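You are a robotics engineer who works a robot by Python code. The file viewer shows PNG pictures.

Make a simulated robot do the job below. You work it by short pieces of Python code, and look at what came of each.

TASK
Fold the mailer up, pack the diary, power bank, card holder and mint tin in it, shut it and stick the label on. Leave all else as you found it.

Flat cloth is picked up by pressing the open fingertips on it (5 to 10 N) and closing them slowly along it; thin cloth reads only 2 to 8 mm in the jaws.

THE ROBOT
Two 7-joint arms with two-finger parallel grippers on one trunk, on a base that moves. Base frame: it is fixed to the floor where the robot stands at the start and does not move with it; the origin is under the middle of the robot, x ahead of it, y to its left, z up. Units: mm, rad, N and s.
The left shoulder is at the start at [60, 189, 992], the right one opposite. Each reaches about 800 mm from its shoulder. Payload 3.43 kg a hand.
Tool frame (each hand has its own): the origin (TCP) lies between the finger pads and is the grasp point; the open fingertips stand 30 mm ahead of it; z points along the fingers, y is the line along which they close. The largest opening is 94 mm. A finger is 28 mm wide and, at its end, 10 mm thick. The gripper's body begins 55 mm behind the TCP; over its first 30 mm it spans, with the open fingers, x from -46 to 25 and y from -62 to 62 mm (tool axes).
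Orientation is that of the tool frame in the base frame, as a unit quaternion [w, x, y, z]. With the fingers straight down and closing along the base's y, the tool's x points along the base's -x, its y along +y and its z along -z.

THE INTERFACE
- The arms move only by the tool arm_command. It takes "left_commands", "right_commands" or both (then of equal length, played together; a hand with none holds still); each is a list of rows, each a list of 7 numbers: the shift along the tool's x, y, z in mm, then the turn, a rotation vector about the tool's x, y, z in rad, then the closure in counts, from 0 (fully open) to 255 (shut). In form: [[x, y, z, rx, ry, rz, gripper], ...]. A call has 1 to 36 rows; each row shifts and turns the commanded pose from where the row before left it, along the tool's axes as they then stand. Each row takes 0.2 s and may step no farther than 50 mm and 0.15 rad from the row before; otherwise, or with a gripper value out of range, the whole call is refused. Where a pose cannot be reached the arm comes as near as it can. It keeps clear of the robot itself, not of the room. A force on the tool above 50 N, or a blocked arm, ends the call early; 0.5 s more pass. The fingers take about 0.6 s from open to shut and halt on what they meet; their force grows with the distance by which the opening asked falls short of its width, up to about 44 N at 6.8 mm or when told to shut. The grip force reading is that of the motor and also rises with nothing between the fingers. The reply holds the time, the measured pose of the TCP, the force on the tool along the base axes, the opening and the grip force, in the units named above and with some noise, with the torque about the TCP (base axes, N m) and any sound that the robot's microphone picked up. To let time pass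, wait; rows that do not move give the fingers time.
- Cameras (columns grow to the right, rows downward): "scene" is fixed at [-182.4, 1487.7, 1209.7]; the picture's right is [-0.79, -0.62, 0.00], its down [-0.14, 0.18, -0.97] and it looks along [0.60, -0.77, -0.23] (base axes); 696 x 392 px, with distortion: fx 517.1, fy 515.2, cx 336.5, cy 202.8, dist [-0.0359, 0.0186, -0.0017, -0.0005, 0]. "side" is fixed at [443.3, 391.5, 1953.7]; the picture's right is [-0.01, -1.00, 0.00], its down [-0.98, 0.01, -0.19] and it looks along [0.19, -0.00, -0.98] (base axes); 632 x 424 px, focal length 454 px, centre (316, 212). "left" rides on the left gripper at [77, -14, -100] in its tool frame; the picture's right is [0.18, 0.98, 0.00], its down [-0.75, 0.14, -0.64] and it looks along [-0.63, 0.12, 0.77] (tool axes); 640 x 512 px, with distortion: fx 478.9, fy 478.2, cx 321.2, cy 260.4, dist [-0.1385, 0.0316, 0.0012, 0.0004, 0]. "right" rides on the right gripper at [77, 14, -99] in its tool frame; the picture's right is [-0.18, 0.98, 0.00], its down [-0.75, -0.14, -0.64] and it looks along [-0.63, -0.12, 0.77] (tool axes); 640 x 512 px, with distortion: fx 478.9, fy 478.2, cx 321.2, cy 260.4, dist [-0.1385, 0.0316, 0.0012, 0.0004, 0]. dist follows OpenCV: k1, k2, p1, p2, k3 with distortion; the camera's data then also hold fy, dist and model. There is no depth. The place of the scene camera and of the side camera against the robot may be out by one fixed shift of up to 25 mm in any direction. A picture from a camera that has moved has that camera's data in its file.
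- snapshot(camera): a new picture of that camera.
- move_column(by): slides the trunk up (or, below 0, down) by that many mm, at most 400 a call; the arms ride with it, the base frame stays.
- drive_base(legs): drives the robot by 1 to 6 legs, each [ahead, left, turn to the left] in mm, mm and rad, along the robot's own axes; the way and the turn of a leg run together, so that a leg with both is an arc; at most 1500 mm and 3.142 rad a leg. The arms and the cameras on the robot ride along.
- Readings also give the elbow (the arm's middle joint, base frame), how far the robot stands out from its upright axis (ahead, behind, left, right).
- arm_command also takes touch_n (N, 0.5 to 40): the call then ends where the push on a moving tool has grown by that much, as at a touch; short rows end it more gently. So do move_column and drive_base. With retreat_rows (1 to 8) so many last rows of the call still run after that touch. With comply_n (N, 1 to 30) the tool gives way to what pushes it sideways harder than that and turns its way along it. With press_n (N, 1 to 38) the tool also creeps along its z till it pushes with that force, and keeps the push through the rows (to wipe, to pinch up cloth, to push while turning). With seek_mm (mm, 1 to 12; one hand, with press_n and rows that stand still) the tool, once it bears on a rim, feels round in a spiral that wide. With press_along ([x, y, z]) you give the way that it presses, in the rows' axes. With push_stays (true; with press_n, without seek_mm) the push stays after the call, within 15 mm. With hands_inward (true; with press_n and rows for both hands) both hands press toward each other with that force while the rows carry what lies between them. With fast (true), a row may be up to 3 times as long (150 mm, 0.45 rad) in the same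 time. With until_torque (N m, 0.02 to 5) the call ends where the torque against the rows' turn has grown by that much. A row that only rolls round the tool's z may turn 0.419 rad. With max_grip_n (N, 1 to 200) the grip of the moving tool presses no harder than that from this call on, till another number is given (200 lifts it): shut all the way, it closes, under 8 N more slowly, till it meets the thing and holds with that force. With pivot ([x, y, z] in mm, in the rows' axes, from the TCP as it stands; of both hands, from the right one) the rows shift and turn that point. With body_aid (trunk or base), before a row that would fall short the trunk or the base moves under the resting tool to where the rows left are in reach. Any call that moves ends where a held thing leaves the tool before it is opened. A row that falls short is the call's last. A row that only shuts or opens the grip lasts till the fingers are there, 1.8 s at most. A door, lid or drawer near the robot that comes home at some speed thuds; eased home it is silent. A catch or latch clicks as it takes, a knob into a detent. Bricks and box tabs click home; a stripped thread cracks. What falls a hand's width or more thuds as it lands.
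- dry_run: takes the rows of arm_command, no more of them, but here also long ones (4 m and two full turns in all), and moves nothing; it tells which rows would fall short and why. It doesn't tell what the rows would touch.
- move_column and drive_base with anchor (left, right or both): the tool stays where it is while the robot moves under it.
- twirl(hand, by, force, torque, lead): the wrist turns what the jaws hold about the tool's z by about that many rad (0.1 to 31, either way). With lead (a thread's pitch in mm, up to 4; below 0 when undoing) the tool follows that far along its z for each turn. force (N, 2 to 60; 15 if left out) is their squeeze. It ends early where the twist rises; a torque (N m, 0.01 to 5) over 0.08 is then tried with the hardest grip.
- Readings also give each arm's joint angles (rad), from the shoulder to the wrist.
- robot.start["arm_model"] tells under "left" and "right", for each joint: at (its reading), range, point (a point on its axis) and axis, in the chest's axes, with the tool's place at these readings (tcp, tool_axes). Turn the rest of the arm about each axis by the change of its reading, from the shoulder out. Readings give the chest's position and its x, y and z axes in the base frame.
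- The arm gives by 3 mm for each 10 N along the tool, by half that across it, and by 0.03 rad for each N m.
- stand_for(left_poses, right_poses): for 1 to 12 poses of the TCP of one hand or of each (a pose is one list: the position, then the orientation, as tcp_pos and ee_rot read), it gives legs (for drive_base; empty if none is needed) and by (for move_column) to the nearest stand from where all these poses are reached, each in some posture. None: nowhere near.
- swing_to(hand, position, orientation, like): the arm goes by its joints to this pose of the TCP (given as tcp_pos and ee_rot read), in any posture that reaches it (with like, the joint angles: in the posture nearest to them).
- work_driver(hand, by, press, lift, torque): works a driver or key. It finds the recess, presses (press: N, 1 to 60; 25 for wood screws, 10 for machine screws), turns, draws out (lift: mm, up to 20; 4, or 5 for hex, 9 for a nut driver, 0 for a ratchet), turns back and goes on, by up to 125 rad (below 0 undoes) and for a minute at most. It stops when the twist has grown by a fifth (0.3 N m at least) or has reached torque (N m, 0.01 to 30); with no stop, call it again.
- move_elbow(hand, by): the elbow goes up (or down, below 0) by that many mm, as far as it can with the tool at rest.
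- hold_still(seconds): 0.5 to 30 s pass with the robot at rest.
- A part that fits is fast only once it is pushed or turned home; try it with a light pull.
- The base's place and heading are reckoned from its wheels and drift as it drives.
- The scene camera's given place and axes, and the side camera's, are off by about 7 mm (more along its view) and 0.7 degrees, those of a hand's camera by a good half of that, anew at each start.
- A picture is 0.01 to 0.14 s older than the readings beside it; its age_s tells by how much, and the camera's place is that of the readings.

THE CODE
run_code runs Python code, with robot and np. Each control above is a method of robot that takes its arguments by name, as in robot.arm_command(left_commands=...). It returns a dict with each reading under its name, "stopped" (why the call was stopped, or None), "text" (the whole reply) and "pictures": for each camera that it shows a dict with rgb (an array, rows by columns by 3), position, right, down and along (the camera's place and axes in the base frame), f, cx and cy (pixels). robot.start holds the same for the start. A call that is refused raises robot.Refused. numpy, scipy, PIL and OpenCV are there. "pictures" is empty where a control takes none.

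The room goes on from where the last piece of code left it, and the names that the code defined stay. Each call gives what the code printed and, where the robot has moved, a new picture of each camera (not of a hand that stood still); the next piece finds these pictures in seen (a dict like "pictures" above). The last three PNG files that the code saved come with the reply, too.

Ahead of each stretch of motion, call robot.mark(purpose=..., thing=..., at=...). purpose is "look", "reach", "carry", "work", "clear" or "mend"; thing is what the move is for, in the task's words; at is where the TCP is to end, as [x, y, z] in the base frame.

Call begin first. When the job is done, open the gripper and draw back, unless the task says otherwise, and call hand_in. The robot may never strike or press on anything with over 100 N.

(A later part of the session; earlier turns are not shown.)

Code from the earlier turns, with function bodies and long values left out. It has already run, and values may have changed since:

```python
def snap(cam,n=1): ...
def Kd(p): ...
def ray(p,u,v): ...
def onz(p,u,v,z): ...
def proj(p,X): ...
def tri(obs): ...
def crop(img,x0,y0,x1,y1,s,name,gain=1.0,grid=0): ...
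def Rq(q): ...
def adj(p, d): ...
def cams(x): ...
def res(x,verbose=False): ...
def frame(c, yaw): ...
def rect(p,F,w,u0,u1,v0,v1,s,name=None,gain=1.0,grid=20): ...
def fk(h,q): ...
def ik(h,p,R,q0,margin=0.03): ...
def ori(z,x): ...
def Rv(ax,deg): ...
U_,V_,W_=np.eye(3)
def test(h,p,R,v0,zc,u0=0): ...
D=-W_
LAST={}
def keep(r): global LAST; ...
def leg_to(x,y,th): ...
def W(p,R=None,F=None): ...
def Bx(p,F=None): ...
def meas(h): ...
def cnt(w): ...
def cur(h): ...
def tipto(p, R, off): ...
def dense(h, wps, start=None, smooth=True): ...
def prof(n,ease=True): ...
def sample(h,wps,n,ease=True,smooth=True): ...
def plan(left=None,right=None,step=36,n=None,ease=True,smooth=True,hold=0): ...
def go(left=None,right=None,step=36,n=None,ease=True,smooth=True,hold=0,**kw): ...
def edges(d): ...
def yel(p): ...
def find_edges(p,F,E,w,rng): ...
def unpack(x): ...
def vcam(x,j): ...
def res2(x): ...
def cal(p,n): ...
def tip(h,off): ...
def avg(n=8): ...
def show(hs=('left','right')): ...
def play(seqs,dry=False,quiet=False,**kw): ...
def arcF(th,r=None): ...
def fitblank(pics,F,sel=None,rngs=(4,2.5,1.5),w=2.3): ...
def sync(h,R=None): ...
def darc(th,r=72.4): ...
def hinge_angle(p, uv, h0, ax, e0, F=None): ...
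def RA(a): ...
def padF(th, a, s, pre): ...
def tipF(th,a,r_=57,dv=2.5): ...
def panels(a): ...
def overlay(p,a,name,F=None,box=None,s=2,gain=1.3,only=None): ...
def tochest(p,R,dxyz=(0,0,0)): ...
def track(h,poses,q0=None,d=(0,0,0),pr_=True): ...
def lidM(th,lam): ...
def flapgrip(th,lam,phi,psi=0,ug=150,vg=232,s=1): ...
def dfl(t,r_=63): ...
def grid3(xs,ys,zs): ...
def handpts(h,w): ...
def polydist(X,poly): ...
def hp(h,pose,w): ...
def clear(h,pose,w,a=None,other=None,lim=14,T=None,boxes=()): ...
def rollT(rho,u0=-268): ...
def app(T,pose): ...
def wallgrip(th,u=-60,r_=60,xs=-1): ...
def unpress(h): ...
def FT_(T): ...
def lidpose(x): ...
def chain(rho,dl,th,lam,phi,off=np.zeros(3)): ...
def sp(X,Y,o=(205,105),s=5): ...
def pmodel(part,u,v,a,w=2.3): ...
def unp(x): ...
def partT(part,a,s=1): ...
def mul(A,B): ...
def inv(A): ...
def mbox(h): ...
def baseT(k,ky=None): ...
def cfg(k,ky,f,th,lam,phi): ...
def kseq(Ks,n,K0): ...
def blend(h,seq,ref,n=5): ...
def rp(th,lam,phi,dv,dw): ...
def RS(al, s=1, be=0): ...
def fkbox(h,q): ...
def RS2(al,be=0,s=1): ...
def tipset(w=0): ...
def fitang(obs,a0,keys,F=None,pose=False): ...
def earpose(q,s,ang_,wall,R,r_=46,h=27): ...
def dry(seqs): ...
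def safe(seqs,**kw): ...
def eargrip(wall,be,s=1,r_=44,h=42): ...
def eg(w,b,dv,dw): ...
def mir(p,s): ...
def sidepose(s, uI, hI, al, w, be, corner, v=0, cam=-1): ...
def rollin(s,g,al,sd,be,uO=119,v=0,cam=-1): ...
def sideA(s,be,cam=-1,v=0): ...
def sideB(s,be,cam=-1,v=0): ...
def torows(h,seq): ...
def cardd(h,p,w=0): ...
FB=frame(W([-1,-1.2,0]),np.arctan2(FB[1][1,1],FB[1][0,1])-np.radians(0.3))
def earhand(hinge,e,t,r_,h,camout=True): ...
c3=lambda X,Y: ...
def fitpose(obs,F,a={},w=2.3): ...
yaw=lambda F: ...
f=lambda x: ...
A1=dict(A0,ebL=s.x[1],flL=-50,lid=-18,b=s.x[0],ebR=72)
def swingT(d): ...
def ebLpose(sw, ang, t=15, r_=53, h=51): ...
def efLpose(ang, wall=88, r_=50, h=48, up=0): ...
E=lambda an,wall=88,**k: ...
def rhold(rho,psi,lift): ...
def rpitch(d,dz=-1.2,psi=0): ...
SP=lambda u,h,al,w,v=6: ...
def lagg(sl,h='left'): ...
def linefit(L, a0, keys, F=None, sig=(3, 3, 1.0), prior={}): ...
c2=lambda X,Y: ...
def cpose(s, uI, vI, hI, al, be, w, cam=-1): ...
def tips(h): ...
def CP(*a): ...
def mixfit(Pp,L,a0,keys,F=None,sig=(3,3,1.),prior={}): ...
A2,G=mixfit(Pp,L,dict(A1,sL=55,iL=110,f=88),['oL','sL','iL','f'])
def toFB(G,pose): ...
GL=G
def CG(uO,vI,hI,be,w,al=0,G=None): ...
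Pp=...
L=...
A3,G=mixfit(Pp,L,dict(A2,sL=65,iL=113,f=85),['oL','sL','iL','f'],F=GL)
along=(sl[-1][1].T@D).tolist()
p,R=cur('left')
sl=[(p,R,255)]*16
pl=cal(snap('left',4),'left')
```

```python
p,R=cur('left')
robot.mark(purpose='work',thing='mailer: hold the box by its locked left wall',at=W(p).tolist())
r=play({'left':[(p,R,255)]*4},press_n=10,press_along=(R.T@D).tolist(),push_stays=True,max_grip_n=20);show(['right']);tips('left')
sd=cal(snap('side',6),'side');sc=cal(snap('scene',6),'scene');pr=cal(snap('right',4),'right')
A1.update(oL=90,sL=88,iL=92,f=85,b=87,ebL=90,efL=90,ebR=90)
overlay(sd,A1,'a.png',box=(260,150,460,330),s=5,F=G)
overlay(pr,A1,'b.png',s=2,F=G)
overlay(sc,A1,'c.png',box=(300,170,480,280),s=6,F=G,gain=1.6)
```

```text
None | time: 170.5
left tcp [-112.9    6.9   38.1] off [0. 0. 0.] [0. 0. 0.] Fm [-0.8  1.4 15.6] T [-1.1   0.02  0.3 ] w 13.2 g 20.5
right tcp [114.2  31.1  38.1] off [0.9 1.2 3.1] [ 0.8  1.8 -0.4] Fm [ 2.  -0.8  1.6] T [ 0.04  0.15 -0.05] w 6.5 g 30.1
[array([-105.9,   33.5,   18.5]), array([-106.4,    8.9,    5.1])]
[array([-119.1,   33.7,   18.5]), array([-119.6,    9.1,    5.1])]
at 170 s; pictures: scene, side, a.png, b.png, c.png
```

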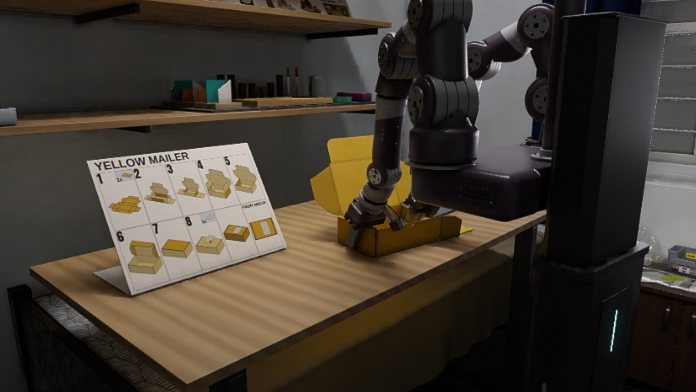

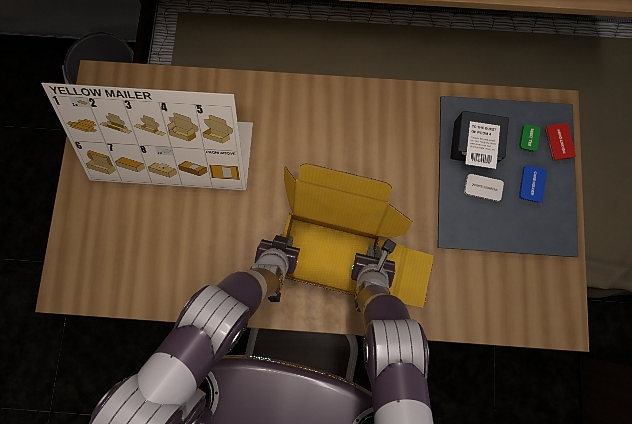

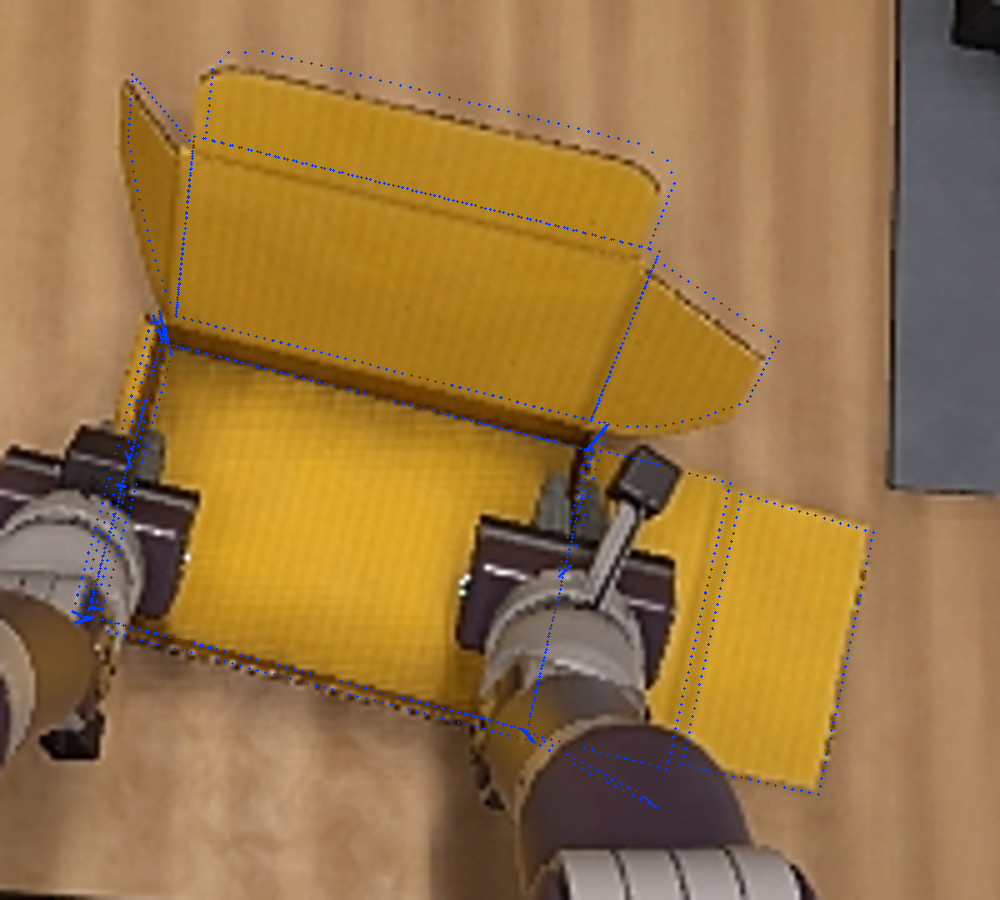

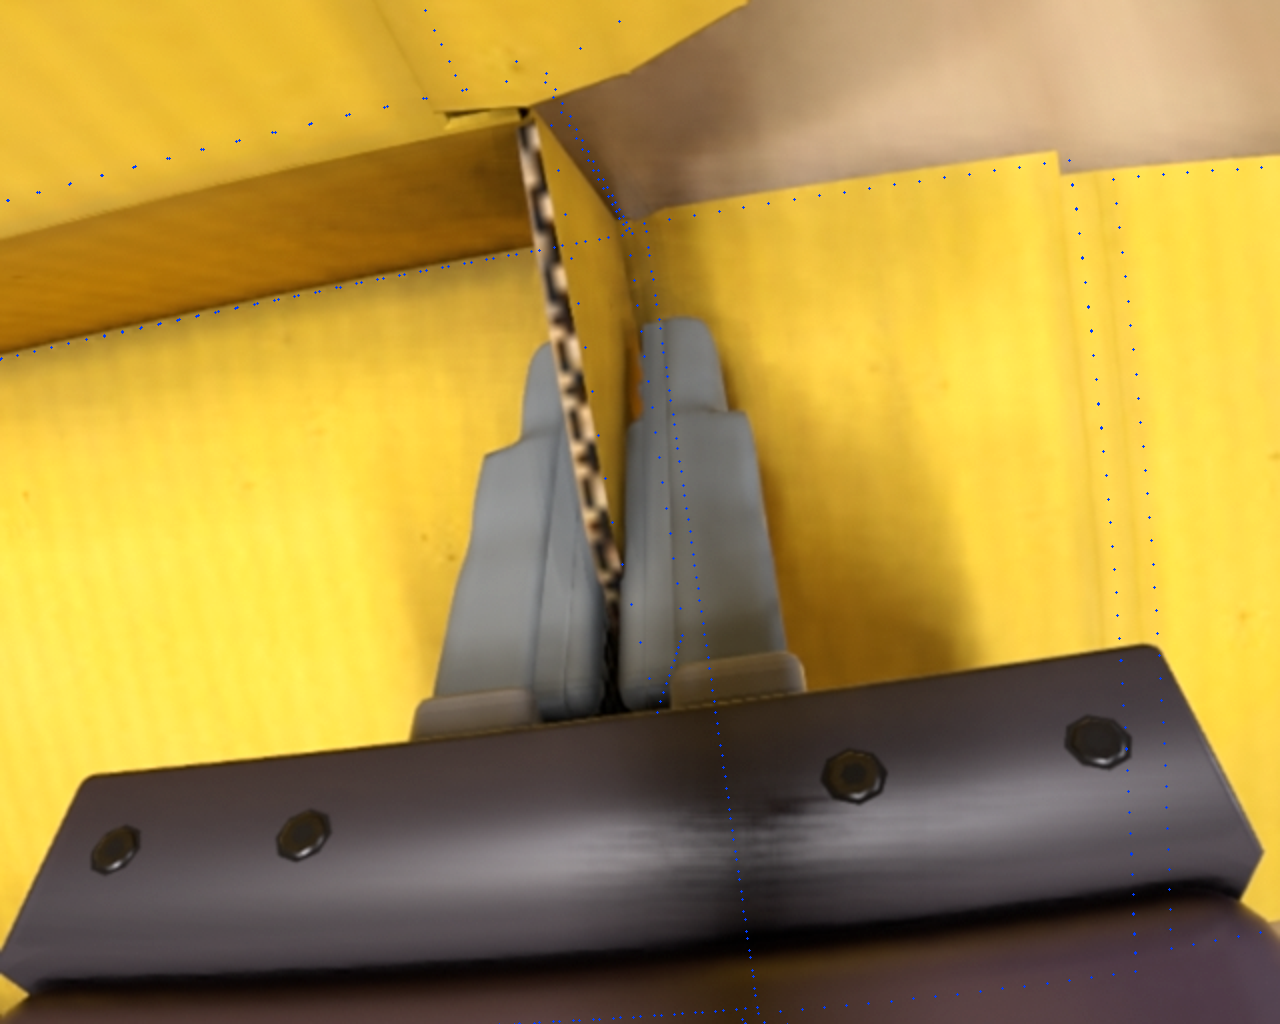

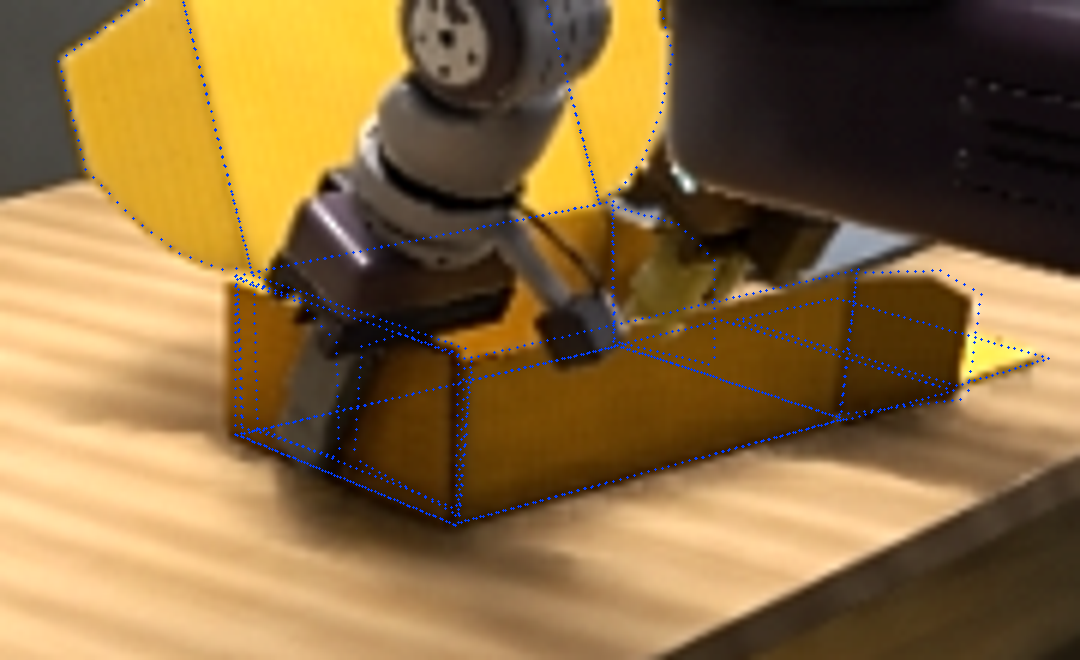

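```python
FB_old=FB
FB=frame(W([1,4.3,0]),np.radians(yaw(FB)-0.6))
A1.update(b=88,lid=-19,f=85,efR=-14)
def fingerset(w=0):
    L=np.linspace
    a=np.vstack([grid3([-14,14],[-w/2-10,w/2+10],L(6,30,9)),grid3([-14,14],[-w/2-16,w/2+16],L(-50,5,19))]);return a
def earpush(ang_,R,r_=46,h=38,gap=0,wall=85):
    a={'f':wall,'efR':ang_};P0=pmodel('ef',113+r_,-73.6-h,a,0);n=pmodel('ef',113+r_,-73.6-h,a,-1)-P0
    C=fingerset()@R.T;c=30*R[:,2];C=C-c;C=C[C[:,2]+h<72]
    return P0+(gap-(C@n).min())*n-c,R,255
def RY(cw,be): return Rv(U_,be)@Rv(W_,-cw)@ori(D,V_)
p0,R0=cur('right');oth=('left',mbox('left'),13)
st=earpush(-14,RY(65,12),gap=12)
appr=[(p0-R0[:,2]*45,R0,cnt(26)),(p0-R0[:,2]*88,RY(5,29),cnt(20)),(np.array([140,-85,128.]),RY(35,19),255),(st[0]+[0,-4,48],RY(58,13),255),st]
angs=np.arange(-10,147,12.);arc=[earpush(a,RY(67+53*(a+10)/156,12)) for a in angs]
for p in appr+arc: print(p[0].round(0),[c for c in clear('right',p[:2],94*(1-p[2]/255),A1,oth,lim=10) if 'efR' not in c])
_=track('right',appr+arc[::3])
sa=[(p0,R0,cnt(26))]+plan(right=appr,step=38)['right'];print(len(sa))
print(dry({'right':sa+arc}))
```

```text
[111.   3.  73.] []
[110. -20. 110.] []
[140. -85. 128.] []
[ 150. -128.  113.] []
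[ 150. -124.   65.] []
[ 155. -110.   66.] []
[160. -99.  67.] []
[161. -86.  68.] []
[162. -79.  69.] []
[161. -70.  69.] []
[158. -61.  70.] []
[152. -52.  71.] []
[142. -44.  72.] []
[133. -39.  72.] []
[127. -35.  73.] []
[119. -32.  73.] []
[109. -31.  73.] []
[ 98. -34.  73.] []
[ 87. -40.  72.] []
[-0.28  0.05  1.52  1.43 -2.71  0.43 -0.18] 0.0
[-0.28 -0.14  1.48  1.62 -2.68  0.33 -0.09] 0.0
[-0.18 -0.28  1.36  1.92 -2.78  0.19  0.45] 0.0
[-0.17 -0.28  1.38  1.98 -2.83  0.17  0.89] 2.2
[-0.16 -0.23  1.63  1.71 -2.83  0.17  1.01] 3.2
[-0.12 -0.22  1.63  1.65 -2.83  0.13  0.99] 2.3
[-0.05 -0.18  1.62  1.53 -2.77  0.04  1.08] 0.0
[-0.09 -0.    1.44  1.53 -2.61  0.04  1.17] 0.0
[-0.17  0.14  1.28  1.57 -2.43  0.06  1.29] 0.0
[-0.28  0.21  1.19  1.59 -2.25  0.08  1.43] 0.0
15
DRY 29 right hand would fall short: row 11 (row 11: joint 2, 5 at its end (1 is at the shoulder); short by 10.0 mm and 0.052 rad; another posture of the arm reaches the last pose; with body_aid the robot looks for a place from which the rows are in reach)
False
at 170 s; pictures: scene, side
```

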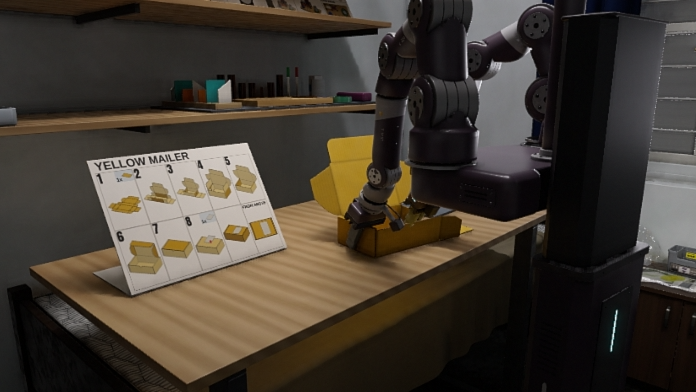

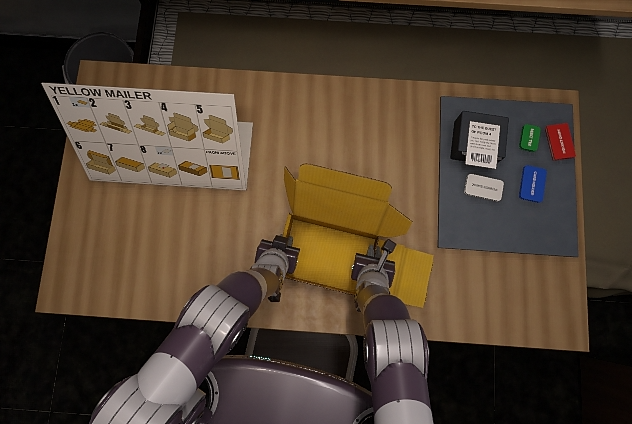

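```python
def RY(cw,be,al=0): return Rv(U_,be)@Rv(V_,al)@Rv(W_,-cw)@ori(D,V_)
def mkpath(be,al,cw0=65,cw1=125):
    st=earpush(-14,RY(cw0,be,al),gap=12)
    appr=[(p0-R0[:,2]*45,R0,cnt(26)),(p0-R0[:,2]*88,RY(5,28,al*.3),cnt(20)),(np.array([138,-82,128.]),RY(cw0*.55,(be+28)/2-3,al*.8),255),(st[0]+[0,-4,48],RY(cw0*.9,be,al),255),st]
    angs=np.arange(-10,147,12.);arc=[earpush(a,RY(cw0+2+(cw1-cw0)*(a+10)/156,be,al)) for a in angs]
    return [(p0,R0,cnt(26))]+plan(right=appr,step=38)['right'],arc
for be,al in[(12,-6),(6,0),(6,-6),(0,0),(0,-6),(4,-12),(-4,0)]:
    sa,arc=mkpath(be,al);o=track('right',(sa+arc)[::3],pr_=False)
    print(be,al,len(sa),dry({'right':sa+arc}),o[5][0].round(2),o[-1][0].round(2))
```

```text
12 -6 15 True [-0.23 -0.2   1.63  1.63 -2.09  0.18  0.38] [-0.36  0.21  1.21  1.54 -1.43  0.18  0.8 ]
6 0 15 True [-0.09 -0.11  1.52  1.64 -2.18  0.01  0.32] [-0.26  0.44  0.84  1.76 -1.59  0.03  0.86]
6 -6 15 True [-0.21  0.04  1.36  1.72 -1.98  0.14  0.24] [-0.34  0.5   0.77  1.77 -1.27  0.14  0.61]
0 0 15 True [-0.08  0.18  1.18  1.78 -2.13  0.    0.26] [-0.25  1.04 -0.21  2.31 -1.46  0.    0.72]
0 -6 15 True [-0.19  0.31  1.03  1.86 -1.87  0.11  0.11] [-0.32  0.87  0.13  2.09 -0.87  0.13  0.19]
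4 -12 15 True [-0.31  0.24  1.14  1.8  -1.74  0.22  0.11] [-0.39  0.58  0.68  1.75 -0.97  0.27  0.37]
-4 0 16 True [-0.11  0.3   1.04  1.86 -2.1  -0.01  0.22] [-0.19  1.05 -0.21  2.25 -2.83 -0.11  1.95]
at 170 s; pictures: scene, side
```

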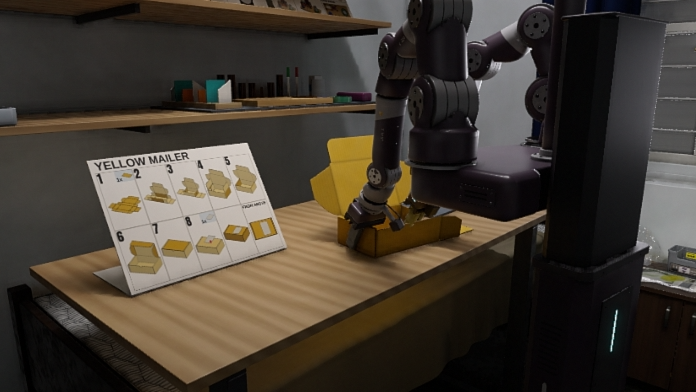

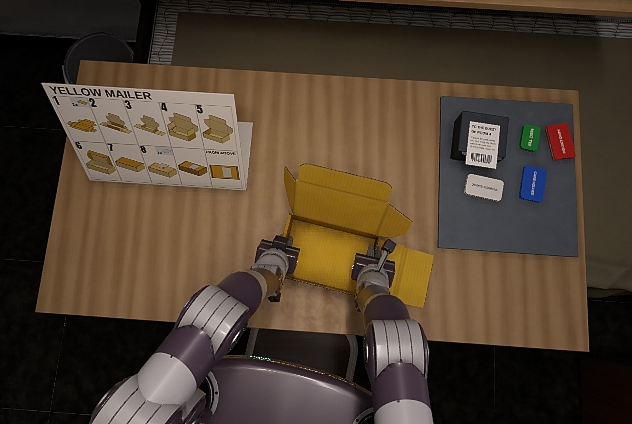

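```python
sa,arc=mkpath(6,-6)
for p in sa[2::2]+arc[::3]: 
    c=[c for c in clear('right',p[:2],94*(1-p[2]/255),A1,oth,lim=10) if 'efR' not in c or p in []]
    if c: print(p[0].round(0),c)
robot.mark(purpose='reach',thing='mailer: front-right ear',at=W(sa[-1][0]).tolist())
r=safe({'right':sa});show(['left']);print(LAST['right_joint angles'])
sd=cal(snap('side',4),'side');sc=cal(snap('scene',4),'scene');pr=cal(snap('right',4),'right')
A1.update(ebR=80,b=85)
overlay(sd,A1,'a.png',box=(260,150,460,330),s=5)
overlay(pr,A1,'b.png',s=2)
```

```text
[111.   8.  65.] ['f+/ebR 8']
None | time: 174.7
right tcp [ 146.2 -122.2   62.9] off [-0.3  1.1 -2. ] [ 0.5  1.8 -0.2] F [0.4 0.4 0.3] T [-0.03  0.01 -0.02] w 0.0 g 34.4
left tcp [-114.5    0.8   38.5] off [-0.6 -0.7  0.4] [ 0.1 -0.2 -0.6] F [1.8 0.  9.2] T [-0.79 -0.03  0.06] w 13.2 g 20.9
[-0.227, -0.077, 1.457, 1.728, -2.114, 0.117, 0.36]
at 175 s; pictures: scene, right, side, a.png, b.png
```

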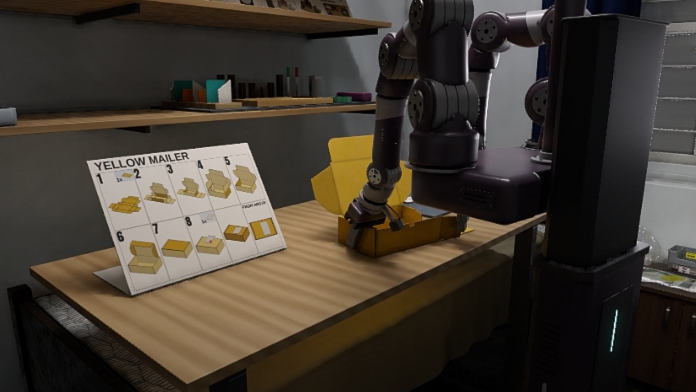

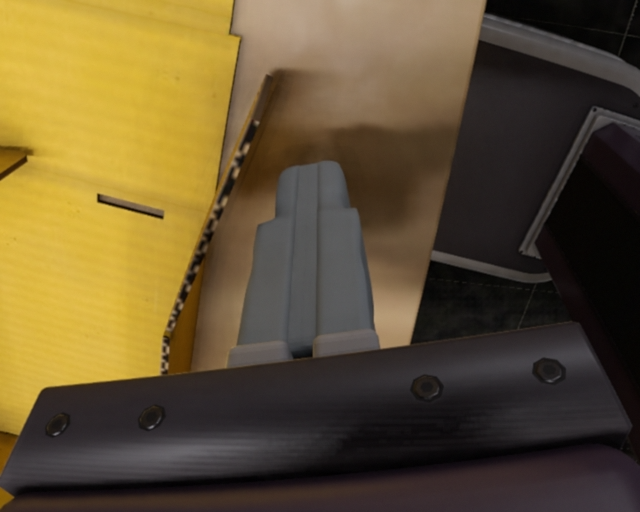

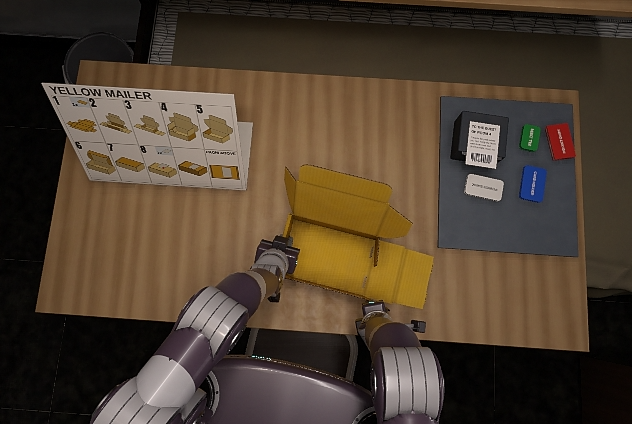

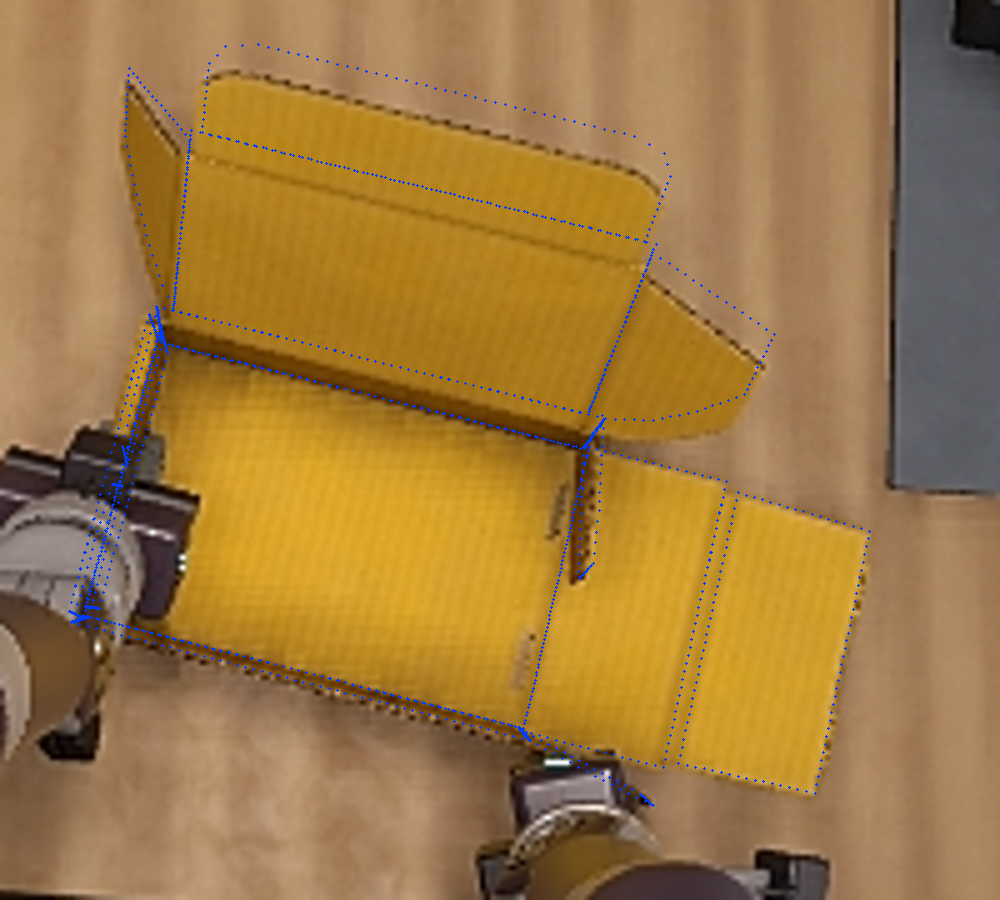

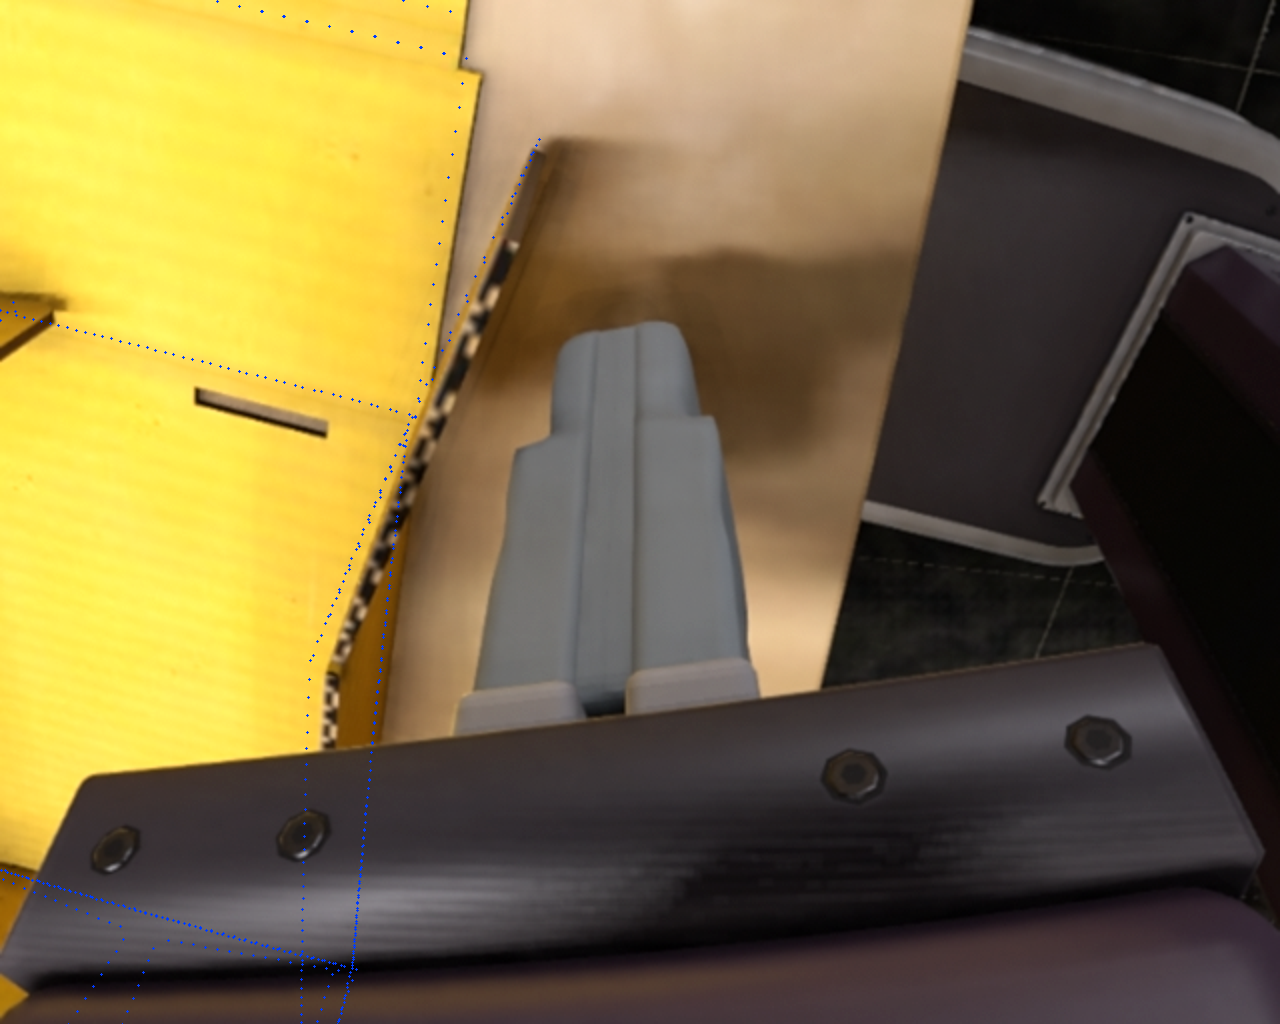

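```python
EP=lambda a,gap=0:(lambda q:(q[0]+[0,-2.5,1],q[1],255))(earpush(a,RY(67+60*(a+10)/156,6,-6),gap=gap))
seq=plan(right=[EP(a) for a in np.arange(-10,141,10.)],step=22)
print(len(seq['right']))
robot.mark(purpose='work',thing='mailer: fold front-right ear in',at=W(EP(150)[0]).tolist())
r=safe(seq)
r=play({'right':[EP(a) for a in(144,148,152,156)]},touch_n=6);show(['left'])
pr=cal(snap('right',4),'right')
overlay(pr,dict(A1,efR=150,b=90),'b.png',s=2)
```

```text
17
None | time: 178.5
right tcp [ 86.8 -34.7  74.3] off [-1.3  2.3  0.7] [0.9 1.5 0. ] F [1.3 0.1 0.4] T [ 0.02 -0.01  0.  ] w 0.0 g 34.5
None | time: 179.7
right tcp [ 76.1 -41.   73. ] off [-0.9  2.5 -0.1] [ 0.9  1.8 -0.1] F [1.6 0.2 0.3] T [-0.01  0.02  0.03] w 0.0 g 34.2
left tcp [-114.4    0.6   38.7] off [-0.4 -0.8  0.6] [ 0.2 -0.1 -0.8] F [-0.  -0.4  9.6] T [-0.81 -0.02  0.02] w 13.2 g 20.4
at 180 s; pictures: scene, right, side, b.png
```

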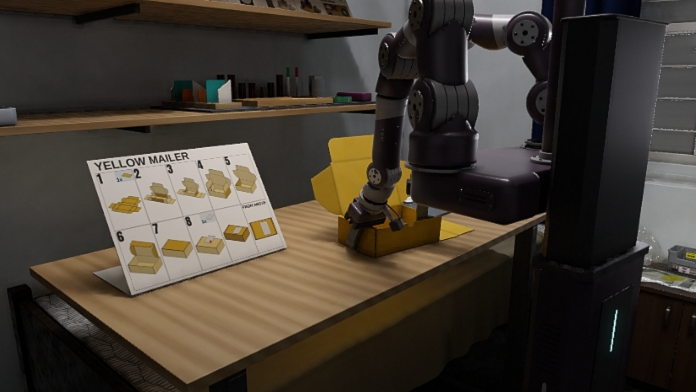

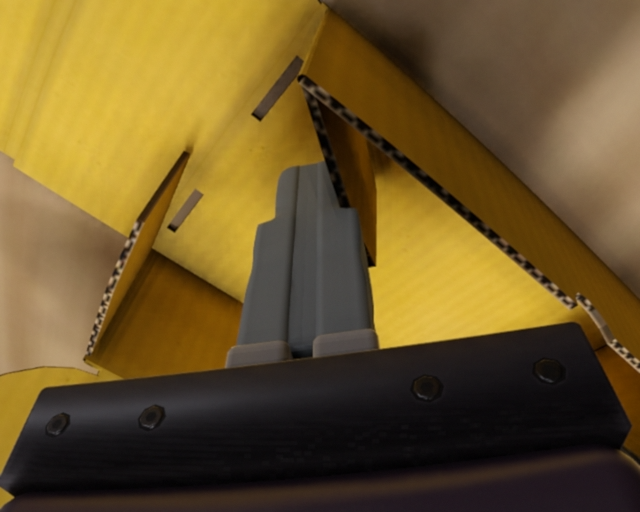

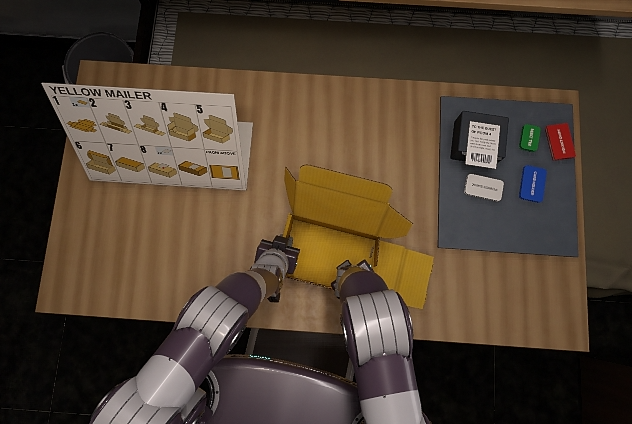

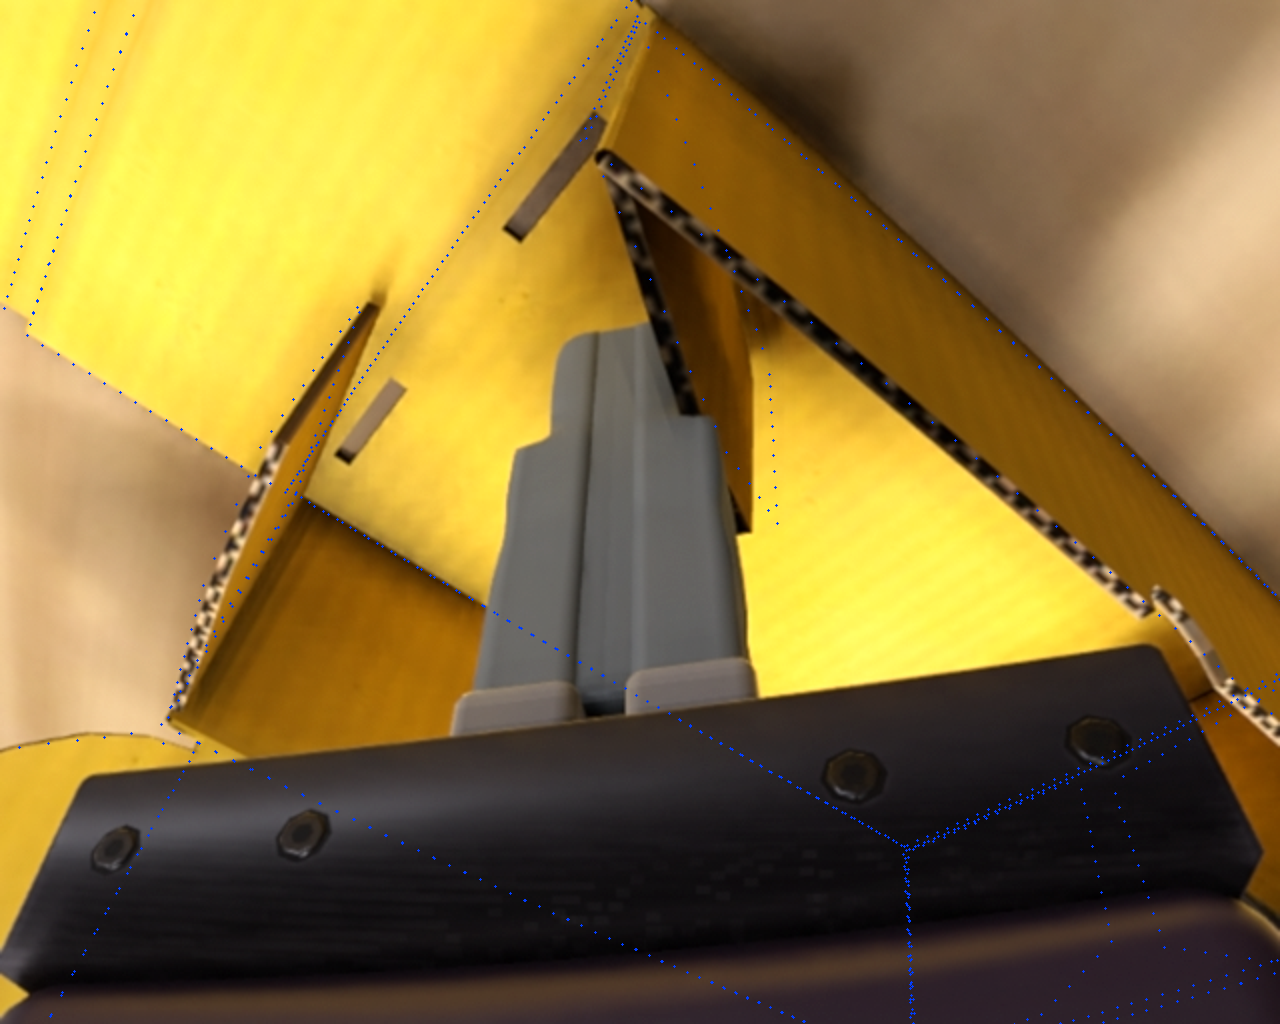

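```python
r=play({'right':[EP(a) for a in(159,162,165,168)]},touch_n=4);show(['left'])
pr=cal(snap('right',4),'right')
crop(pr['rgb'],0,0,420,400,3,'a.png',1.4,grid=20)
```

```text
None | time: 180.9
right tcp [ 69.2 -48.6  73.1] off [-0.5  1.4  0.6] [0.7 1.5 0. ] F [0.8 0.3 0.7] T [0. 0. 0.] w 0.0 g 34.0
left tcp [-114.4    0.6   38.7] off [-0.4 -0.8  0.6] [ 0.2 -0.1 -0.8] F [0.4 0.4 9.8] T [-0.77 -0.01 -0.05] w 13.2 g 20.4
at 181 s; pictures: scene, right, side, a.png
```

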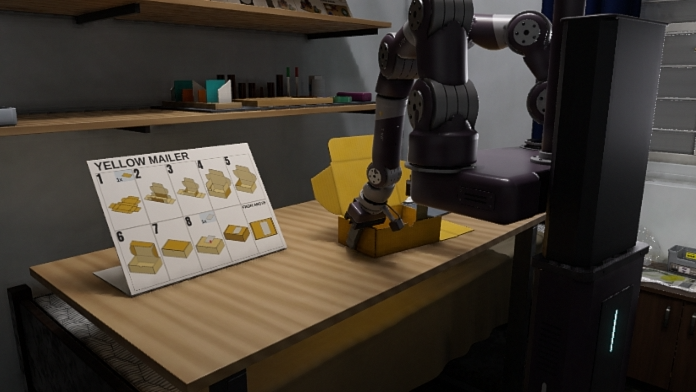

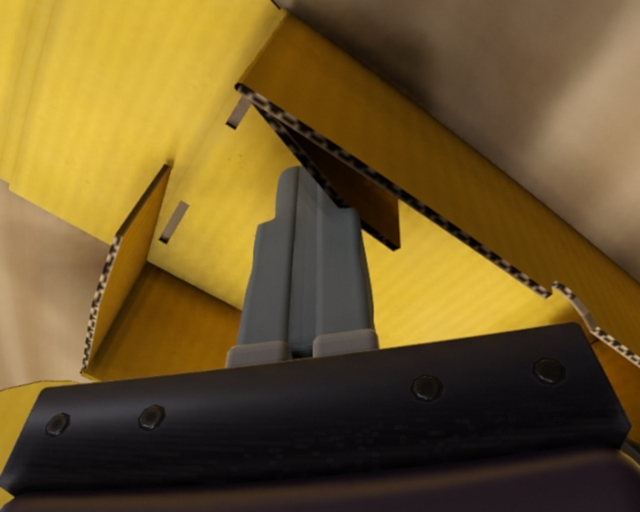

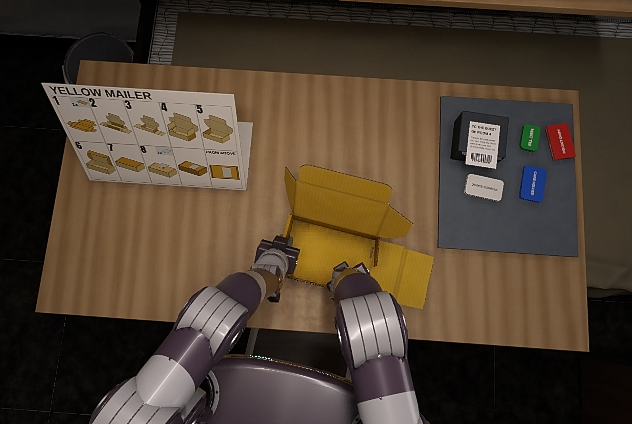

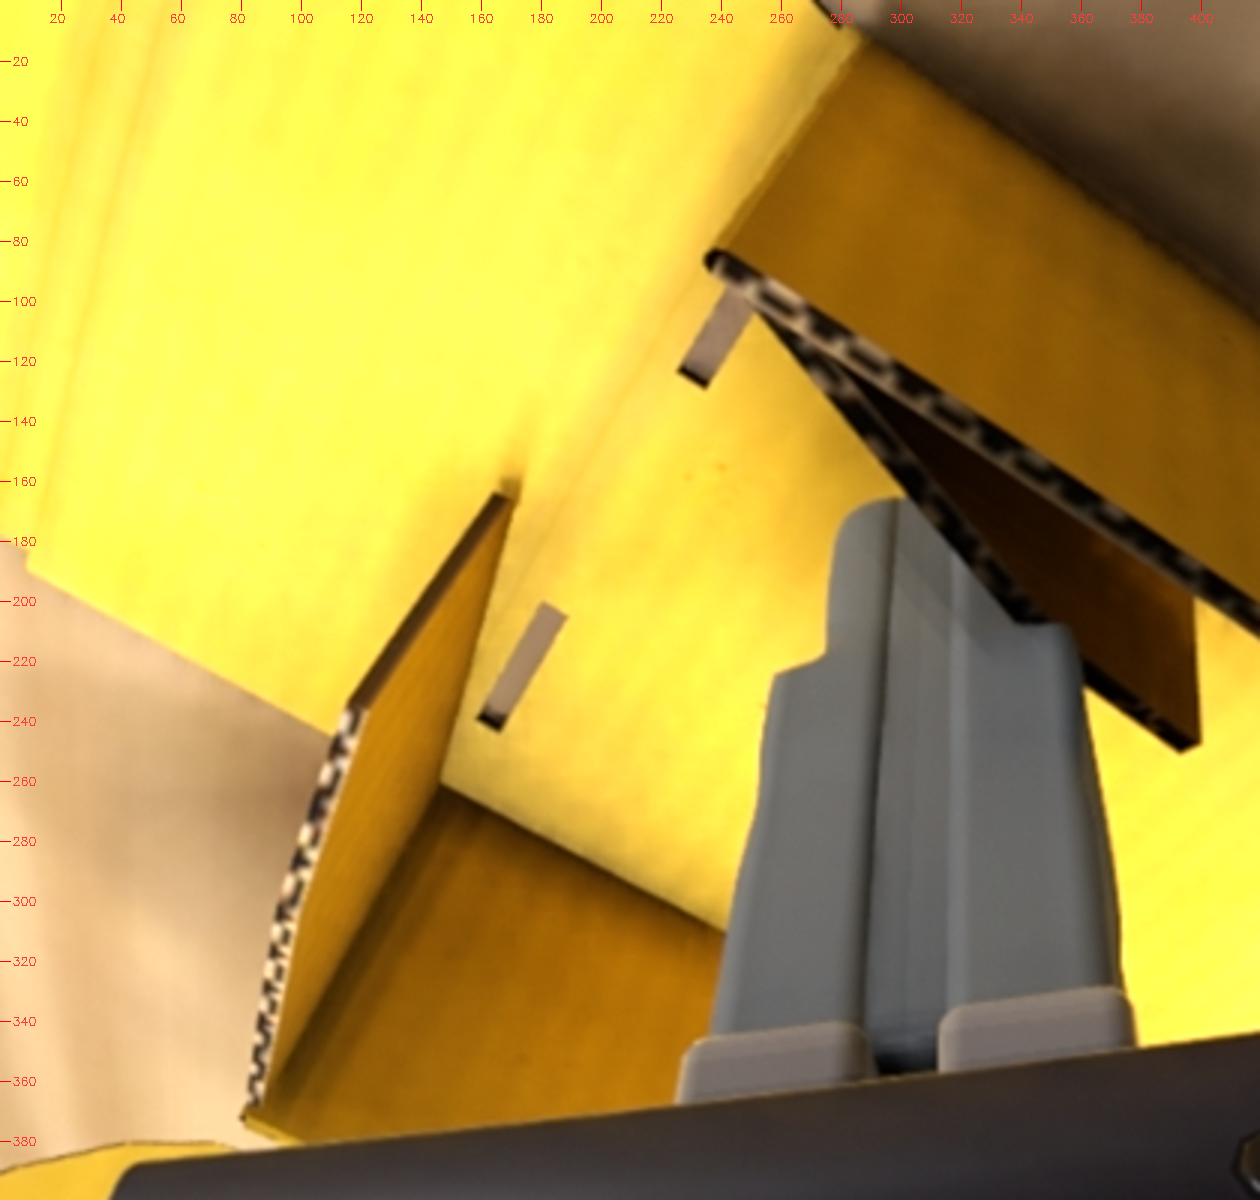

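```python
Pp=[(pr,'base',111.4,-23.7,2.3,c3(678,372)),(pr,'base',106.8,-23.7,2.3,c3(706,390)),(pr,'base',111.4,23.7,2.3,c3(544,601)),(pr,'base',106.8,23.7,2.3,c3(568,616)),(pr,'base',111.4,54.2,2.3,c3(476,719)),(pr,'base',106.8,54.2,2.3,c3(499,733)),
(pr,'o',189,75,2.3,c3(26,570)),
(pr,'eb',182,128,1.15,c3(357,708)),(pr,'eb',182,81,1.15,c3(503,495)),(pr,'eb',113,144.3,1.15,c3(254,1108)),
(pr,'f',113.3,-146,1.15,c3(716,261)),(pr,'ef',182,-128,1.15,c3(1190,746))]
L=[(pr,'f',(-100,-146),(100,-146),0,[c3(730,250),c3(1255,600)]),(pr,'base',(-100,72.45),(100,72.45),2.3,[c3(442,782),c3(722,930)])]
A4,G=mixfit(Pp,L,dict(A1,efR=160,b=90,ebR=81),['b','ebR','f','efR'])
print(pmodel('eb',182,77,A4,0).round(1))
```

```text
{'b': 90.5, 'ebR': 81.0, 'f': 85.7, 'efR': 159.9} [-1.1  1.3 -1. ] [-0.1  1.5  0.5  1.7  0.   0.3  0.8  0.4  0.4 -0.2  0.8 -0.3  1.2 -1.7
  0.2 -0.2 -0.4  1.  -1.7 -1.7 -0.8 -1.6  0.   0.1 -0.2  0.9 -0.7 -0.6
 -0.4  0.4 -1. ]
[124.9   5.6   3.9]
at 181 s; pictures: none, as the robot has not moved
```

```python
FB=G
def earpush2(q,ang_,R,r_=46,h=38,gap=0,wall=90):
    a={'f':wall,'b':wall,'efR':ang_,'ebR':ang_};part='eb' if q>0 else 'ef'
    P0=pmodel(part,113+r_,q*(73.6+h),a,0);n=pmodel(part,113+r_,q*(73.6+h),a,-1)-P0
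    C=fingerset()@R.T;c=30*R[:,2];C=C-c;C=C[C[:,2]+h<72]
    return P0+(gap-(C@n).min())*n-c,R,255
A1.update(b=90.5,f=85.7,ebR=81,efR=88,lid=-21)
oth=('left',mbox('left'),13)
def path2(be,al):
    w=[earpush2(-1,a,RY(135+(160-a)*.35,6+(be-6)*(160-a)/100,-6+(al+6)*(160-a)/100),wall=85.7) for a in(150,130,110,95)]
    w+=[earpush2(-1,86,RY(165,be*.85,al),gap=8,wall=85.7,r_=55)]
    w+=[earpush2(1,81,RY(175,be,al),gap=7,r_=55),earpush2(1,83,RY(180,be,al),r_=48)]
    w+=[earpush2(1,a,RY(180,be,al)) for a in range(95,161,13)]
    return w
for be,al in[(18,-6),(18,0),(12,-6),(12,0),(18,6)]:
    w=path2(be,al);s_=plan(right=w,step=24);o=track('right',w,pr_=False)
    print(be,al,len(s_['right']),dry(s_),o[5][0].round(2),o[-1][0].round(2))
w=path2(15,-6)
for p in w: print(p[0].round(0),[c for c in clear('right',p[:2],0,A1,oth,lim=10) if 'efR' not in c and 'ebR' not in c])
```

```text
18 -6 16 True [-0.17  0.06  1.52  1.23 -1.28  0.17  1.38] [-0.38  0.26  1.32  1.19 -1.05  0.26  1.44]
18 0 16 True [-0.1   0.05  1.51  1.25 -1.21  0.04  1.25] [-0.31  0.22  1.34  1.22 -1.03  0.12  1.36]
12 -6 16 True [-0.15  0.32  1.11  1.45 -1.12  0.16  1.21] [-0.36  0.49  0.91  1.44 -0.86  0.23  1.24]
12 0 16 True [-0.09  0.35  1.04  1.53 -1.12  0.03  1.15] [-0.29  0.53  0.8   1.56 -0.92  0.08  1.24]
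18 6 16 True [-0.02  0.1   1.44  1.32 -1.18 -0.09  1.15] [-0.24  0.23  1.31  1.28 -1.04 -0.02  1.3 ]
[ 82. -36.  72.] []
[ 98. -31.  72.] []
[116. -31.  72.] []
[130. -35.  72.] []
[146. -31.  72.] []
[149.  16.  68.] []
[140.  21.  68.] []
[127.  18.  68.] []
[116.  16.  68.] []
[104.  16.  68.] []
[92. 19. 68.] []
[81. 26. 68.] []
[73. 34. 68.] []
at 181 s; pictures: scene, side
```

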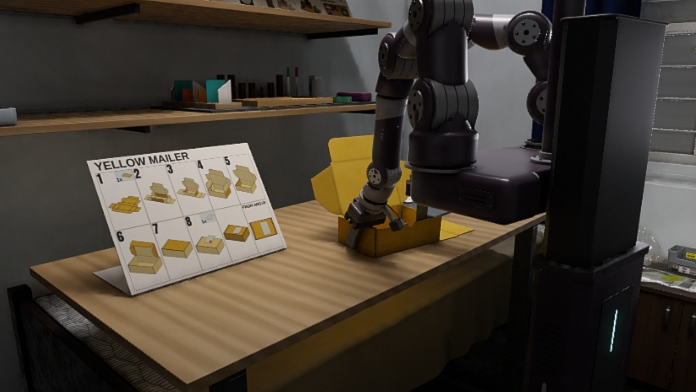

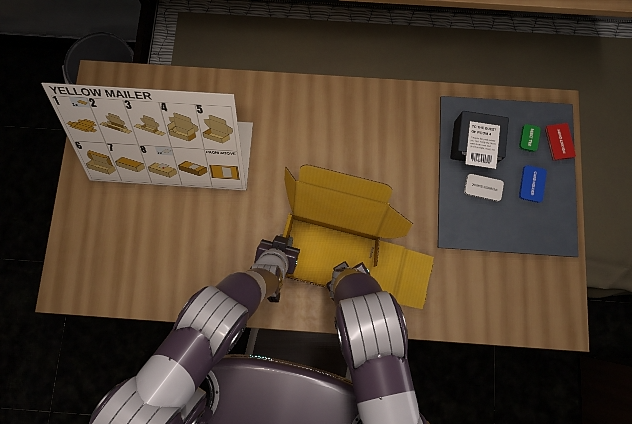

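```python
w=path2(15,-3)
for p in w[4:]: print(p[0].round(0),[c for c in clear('right',p[:2],0,dict(A1,ebR=-30),oth,lim=10)])
seq=plan(right=w,step=22)
robot.mark(purpose='work',thing='mailer: crease back-right ear',at=W(w[-1][0]).tolist())
r=safe(seq);show(['left']);print(LAST['right_joint angles'])
pr=cal(snap('right',4),'right')
overlay(pr,dict(A1,ebR=160),'b.png',s=2,gain=1.6)
```

```text
[145. -30.  72.] []
[148.  16.  68.] []
[139.  21.  68.] []
[127.  18.  68.] []
[116.  16.  68.] []
[105.  16.  68.] []
[93. 20. 68.] []
[83. 26. 68.] []
[74. 34. 68.] []
None | time: 184.8
right tcp [75.1 34.9 70.8] off [1.  1.1 2.7] [ 0.5  1.6 -0.4] F [ 0.1 -0.6 -0.3] T [-0.02 -0.01  0.  ] w 0.0 g 34.0
left tcp [-113.7   -2.5   38.7] off [-0.8 -0.7  0.6] [ 0.1 -0.1 -0.4] F [-0.3 -0.9  8.3] T [-0.75  0.01  0.13] w 13.2 g 20.5
[-0.319, 0.335, 1.164, 1.321, -1.002, 0.14, 1.354]
at 185 s; pictures: scene, right, side, b.png
```

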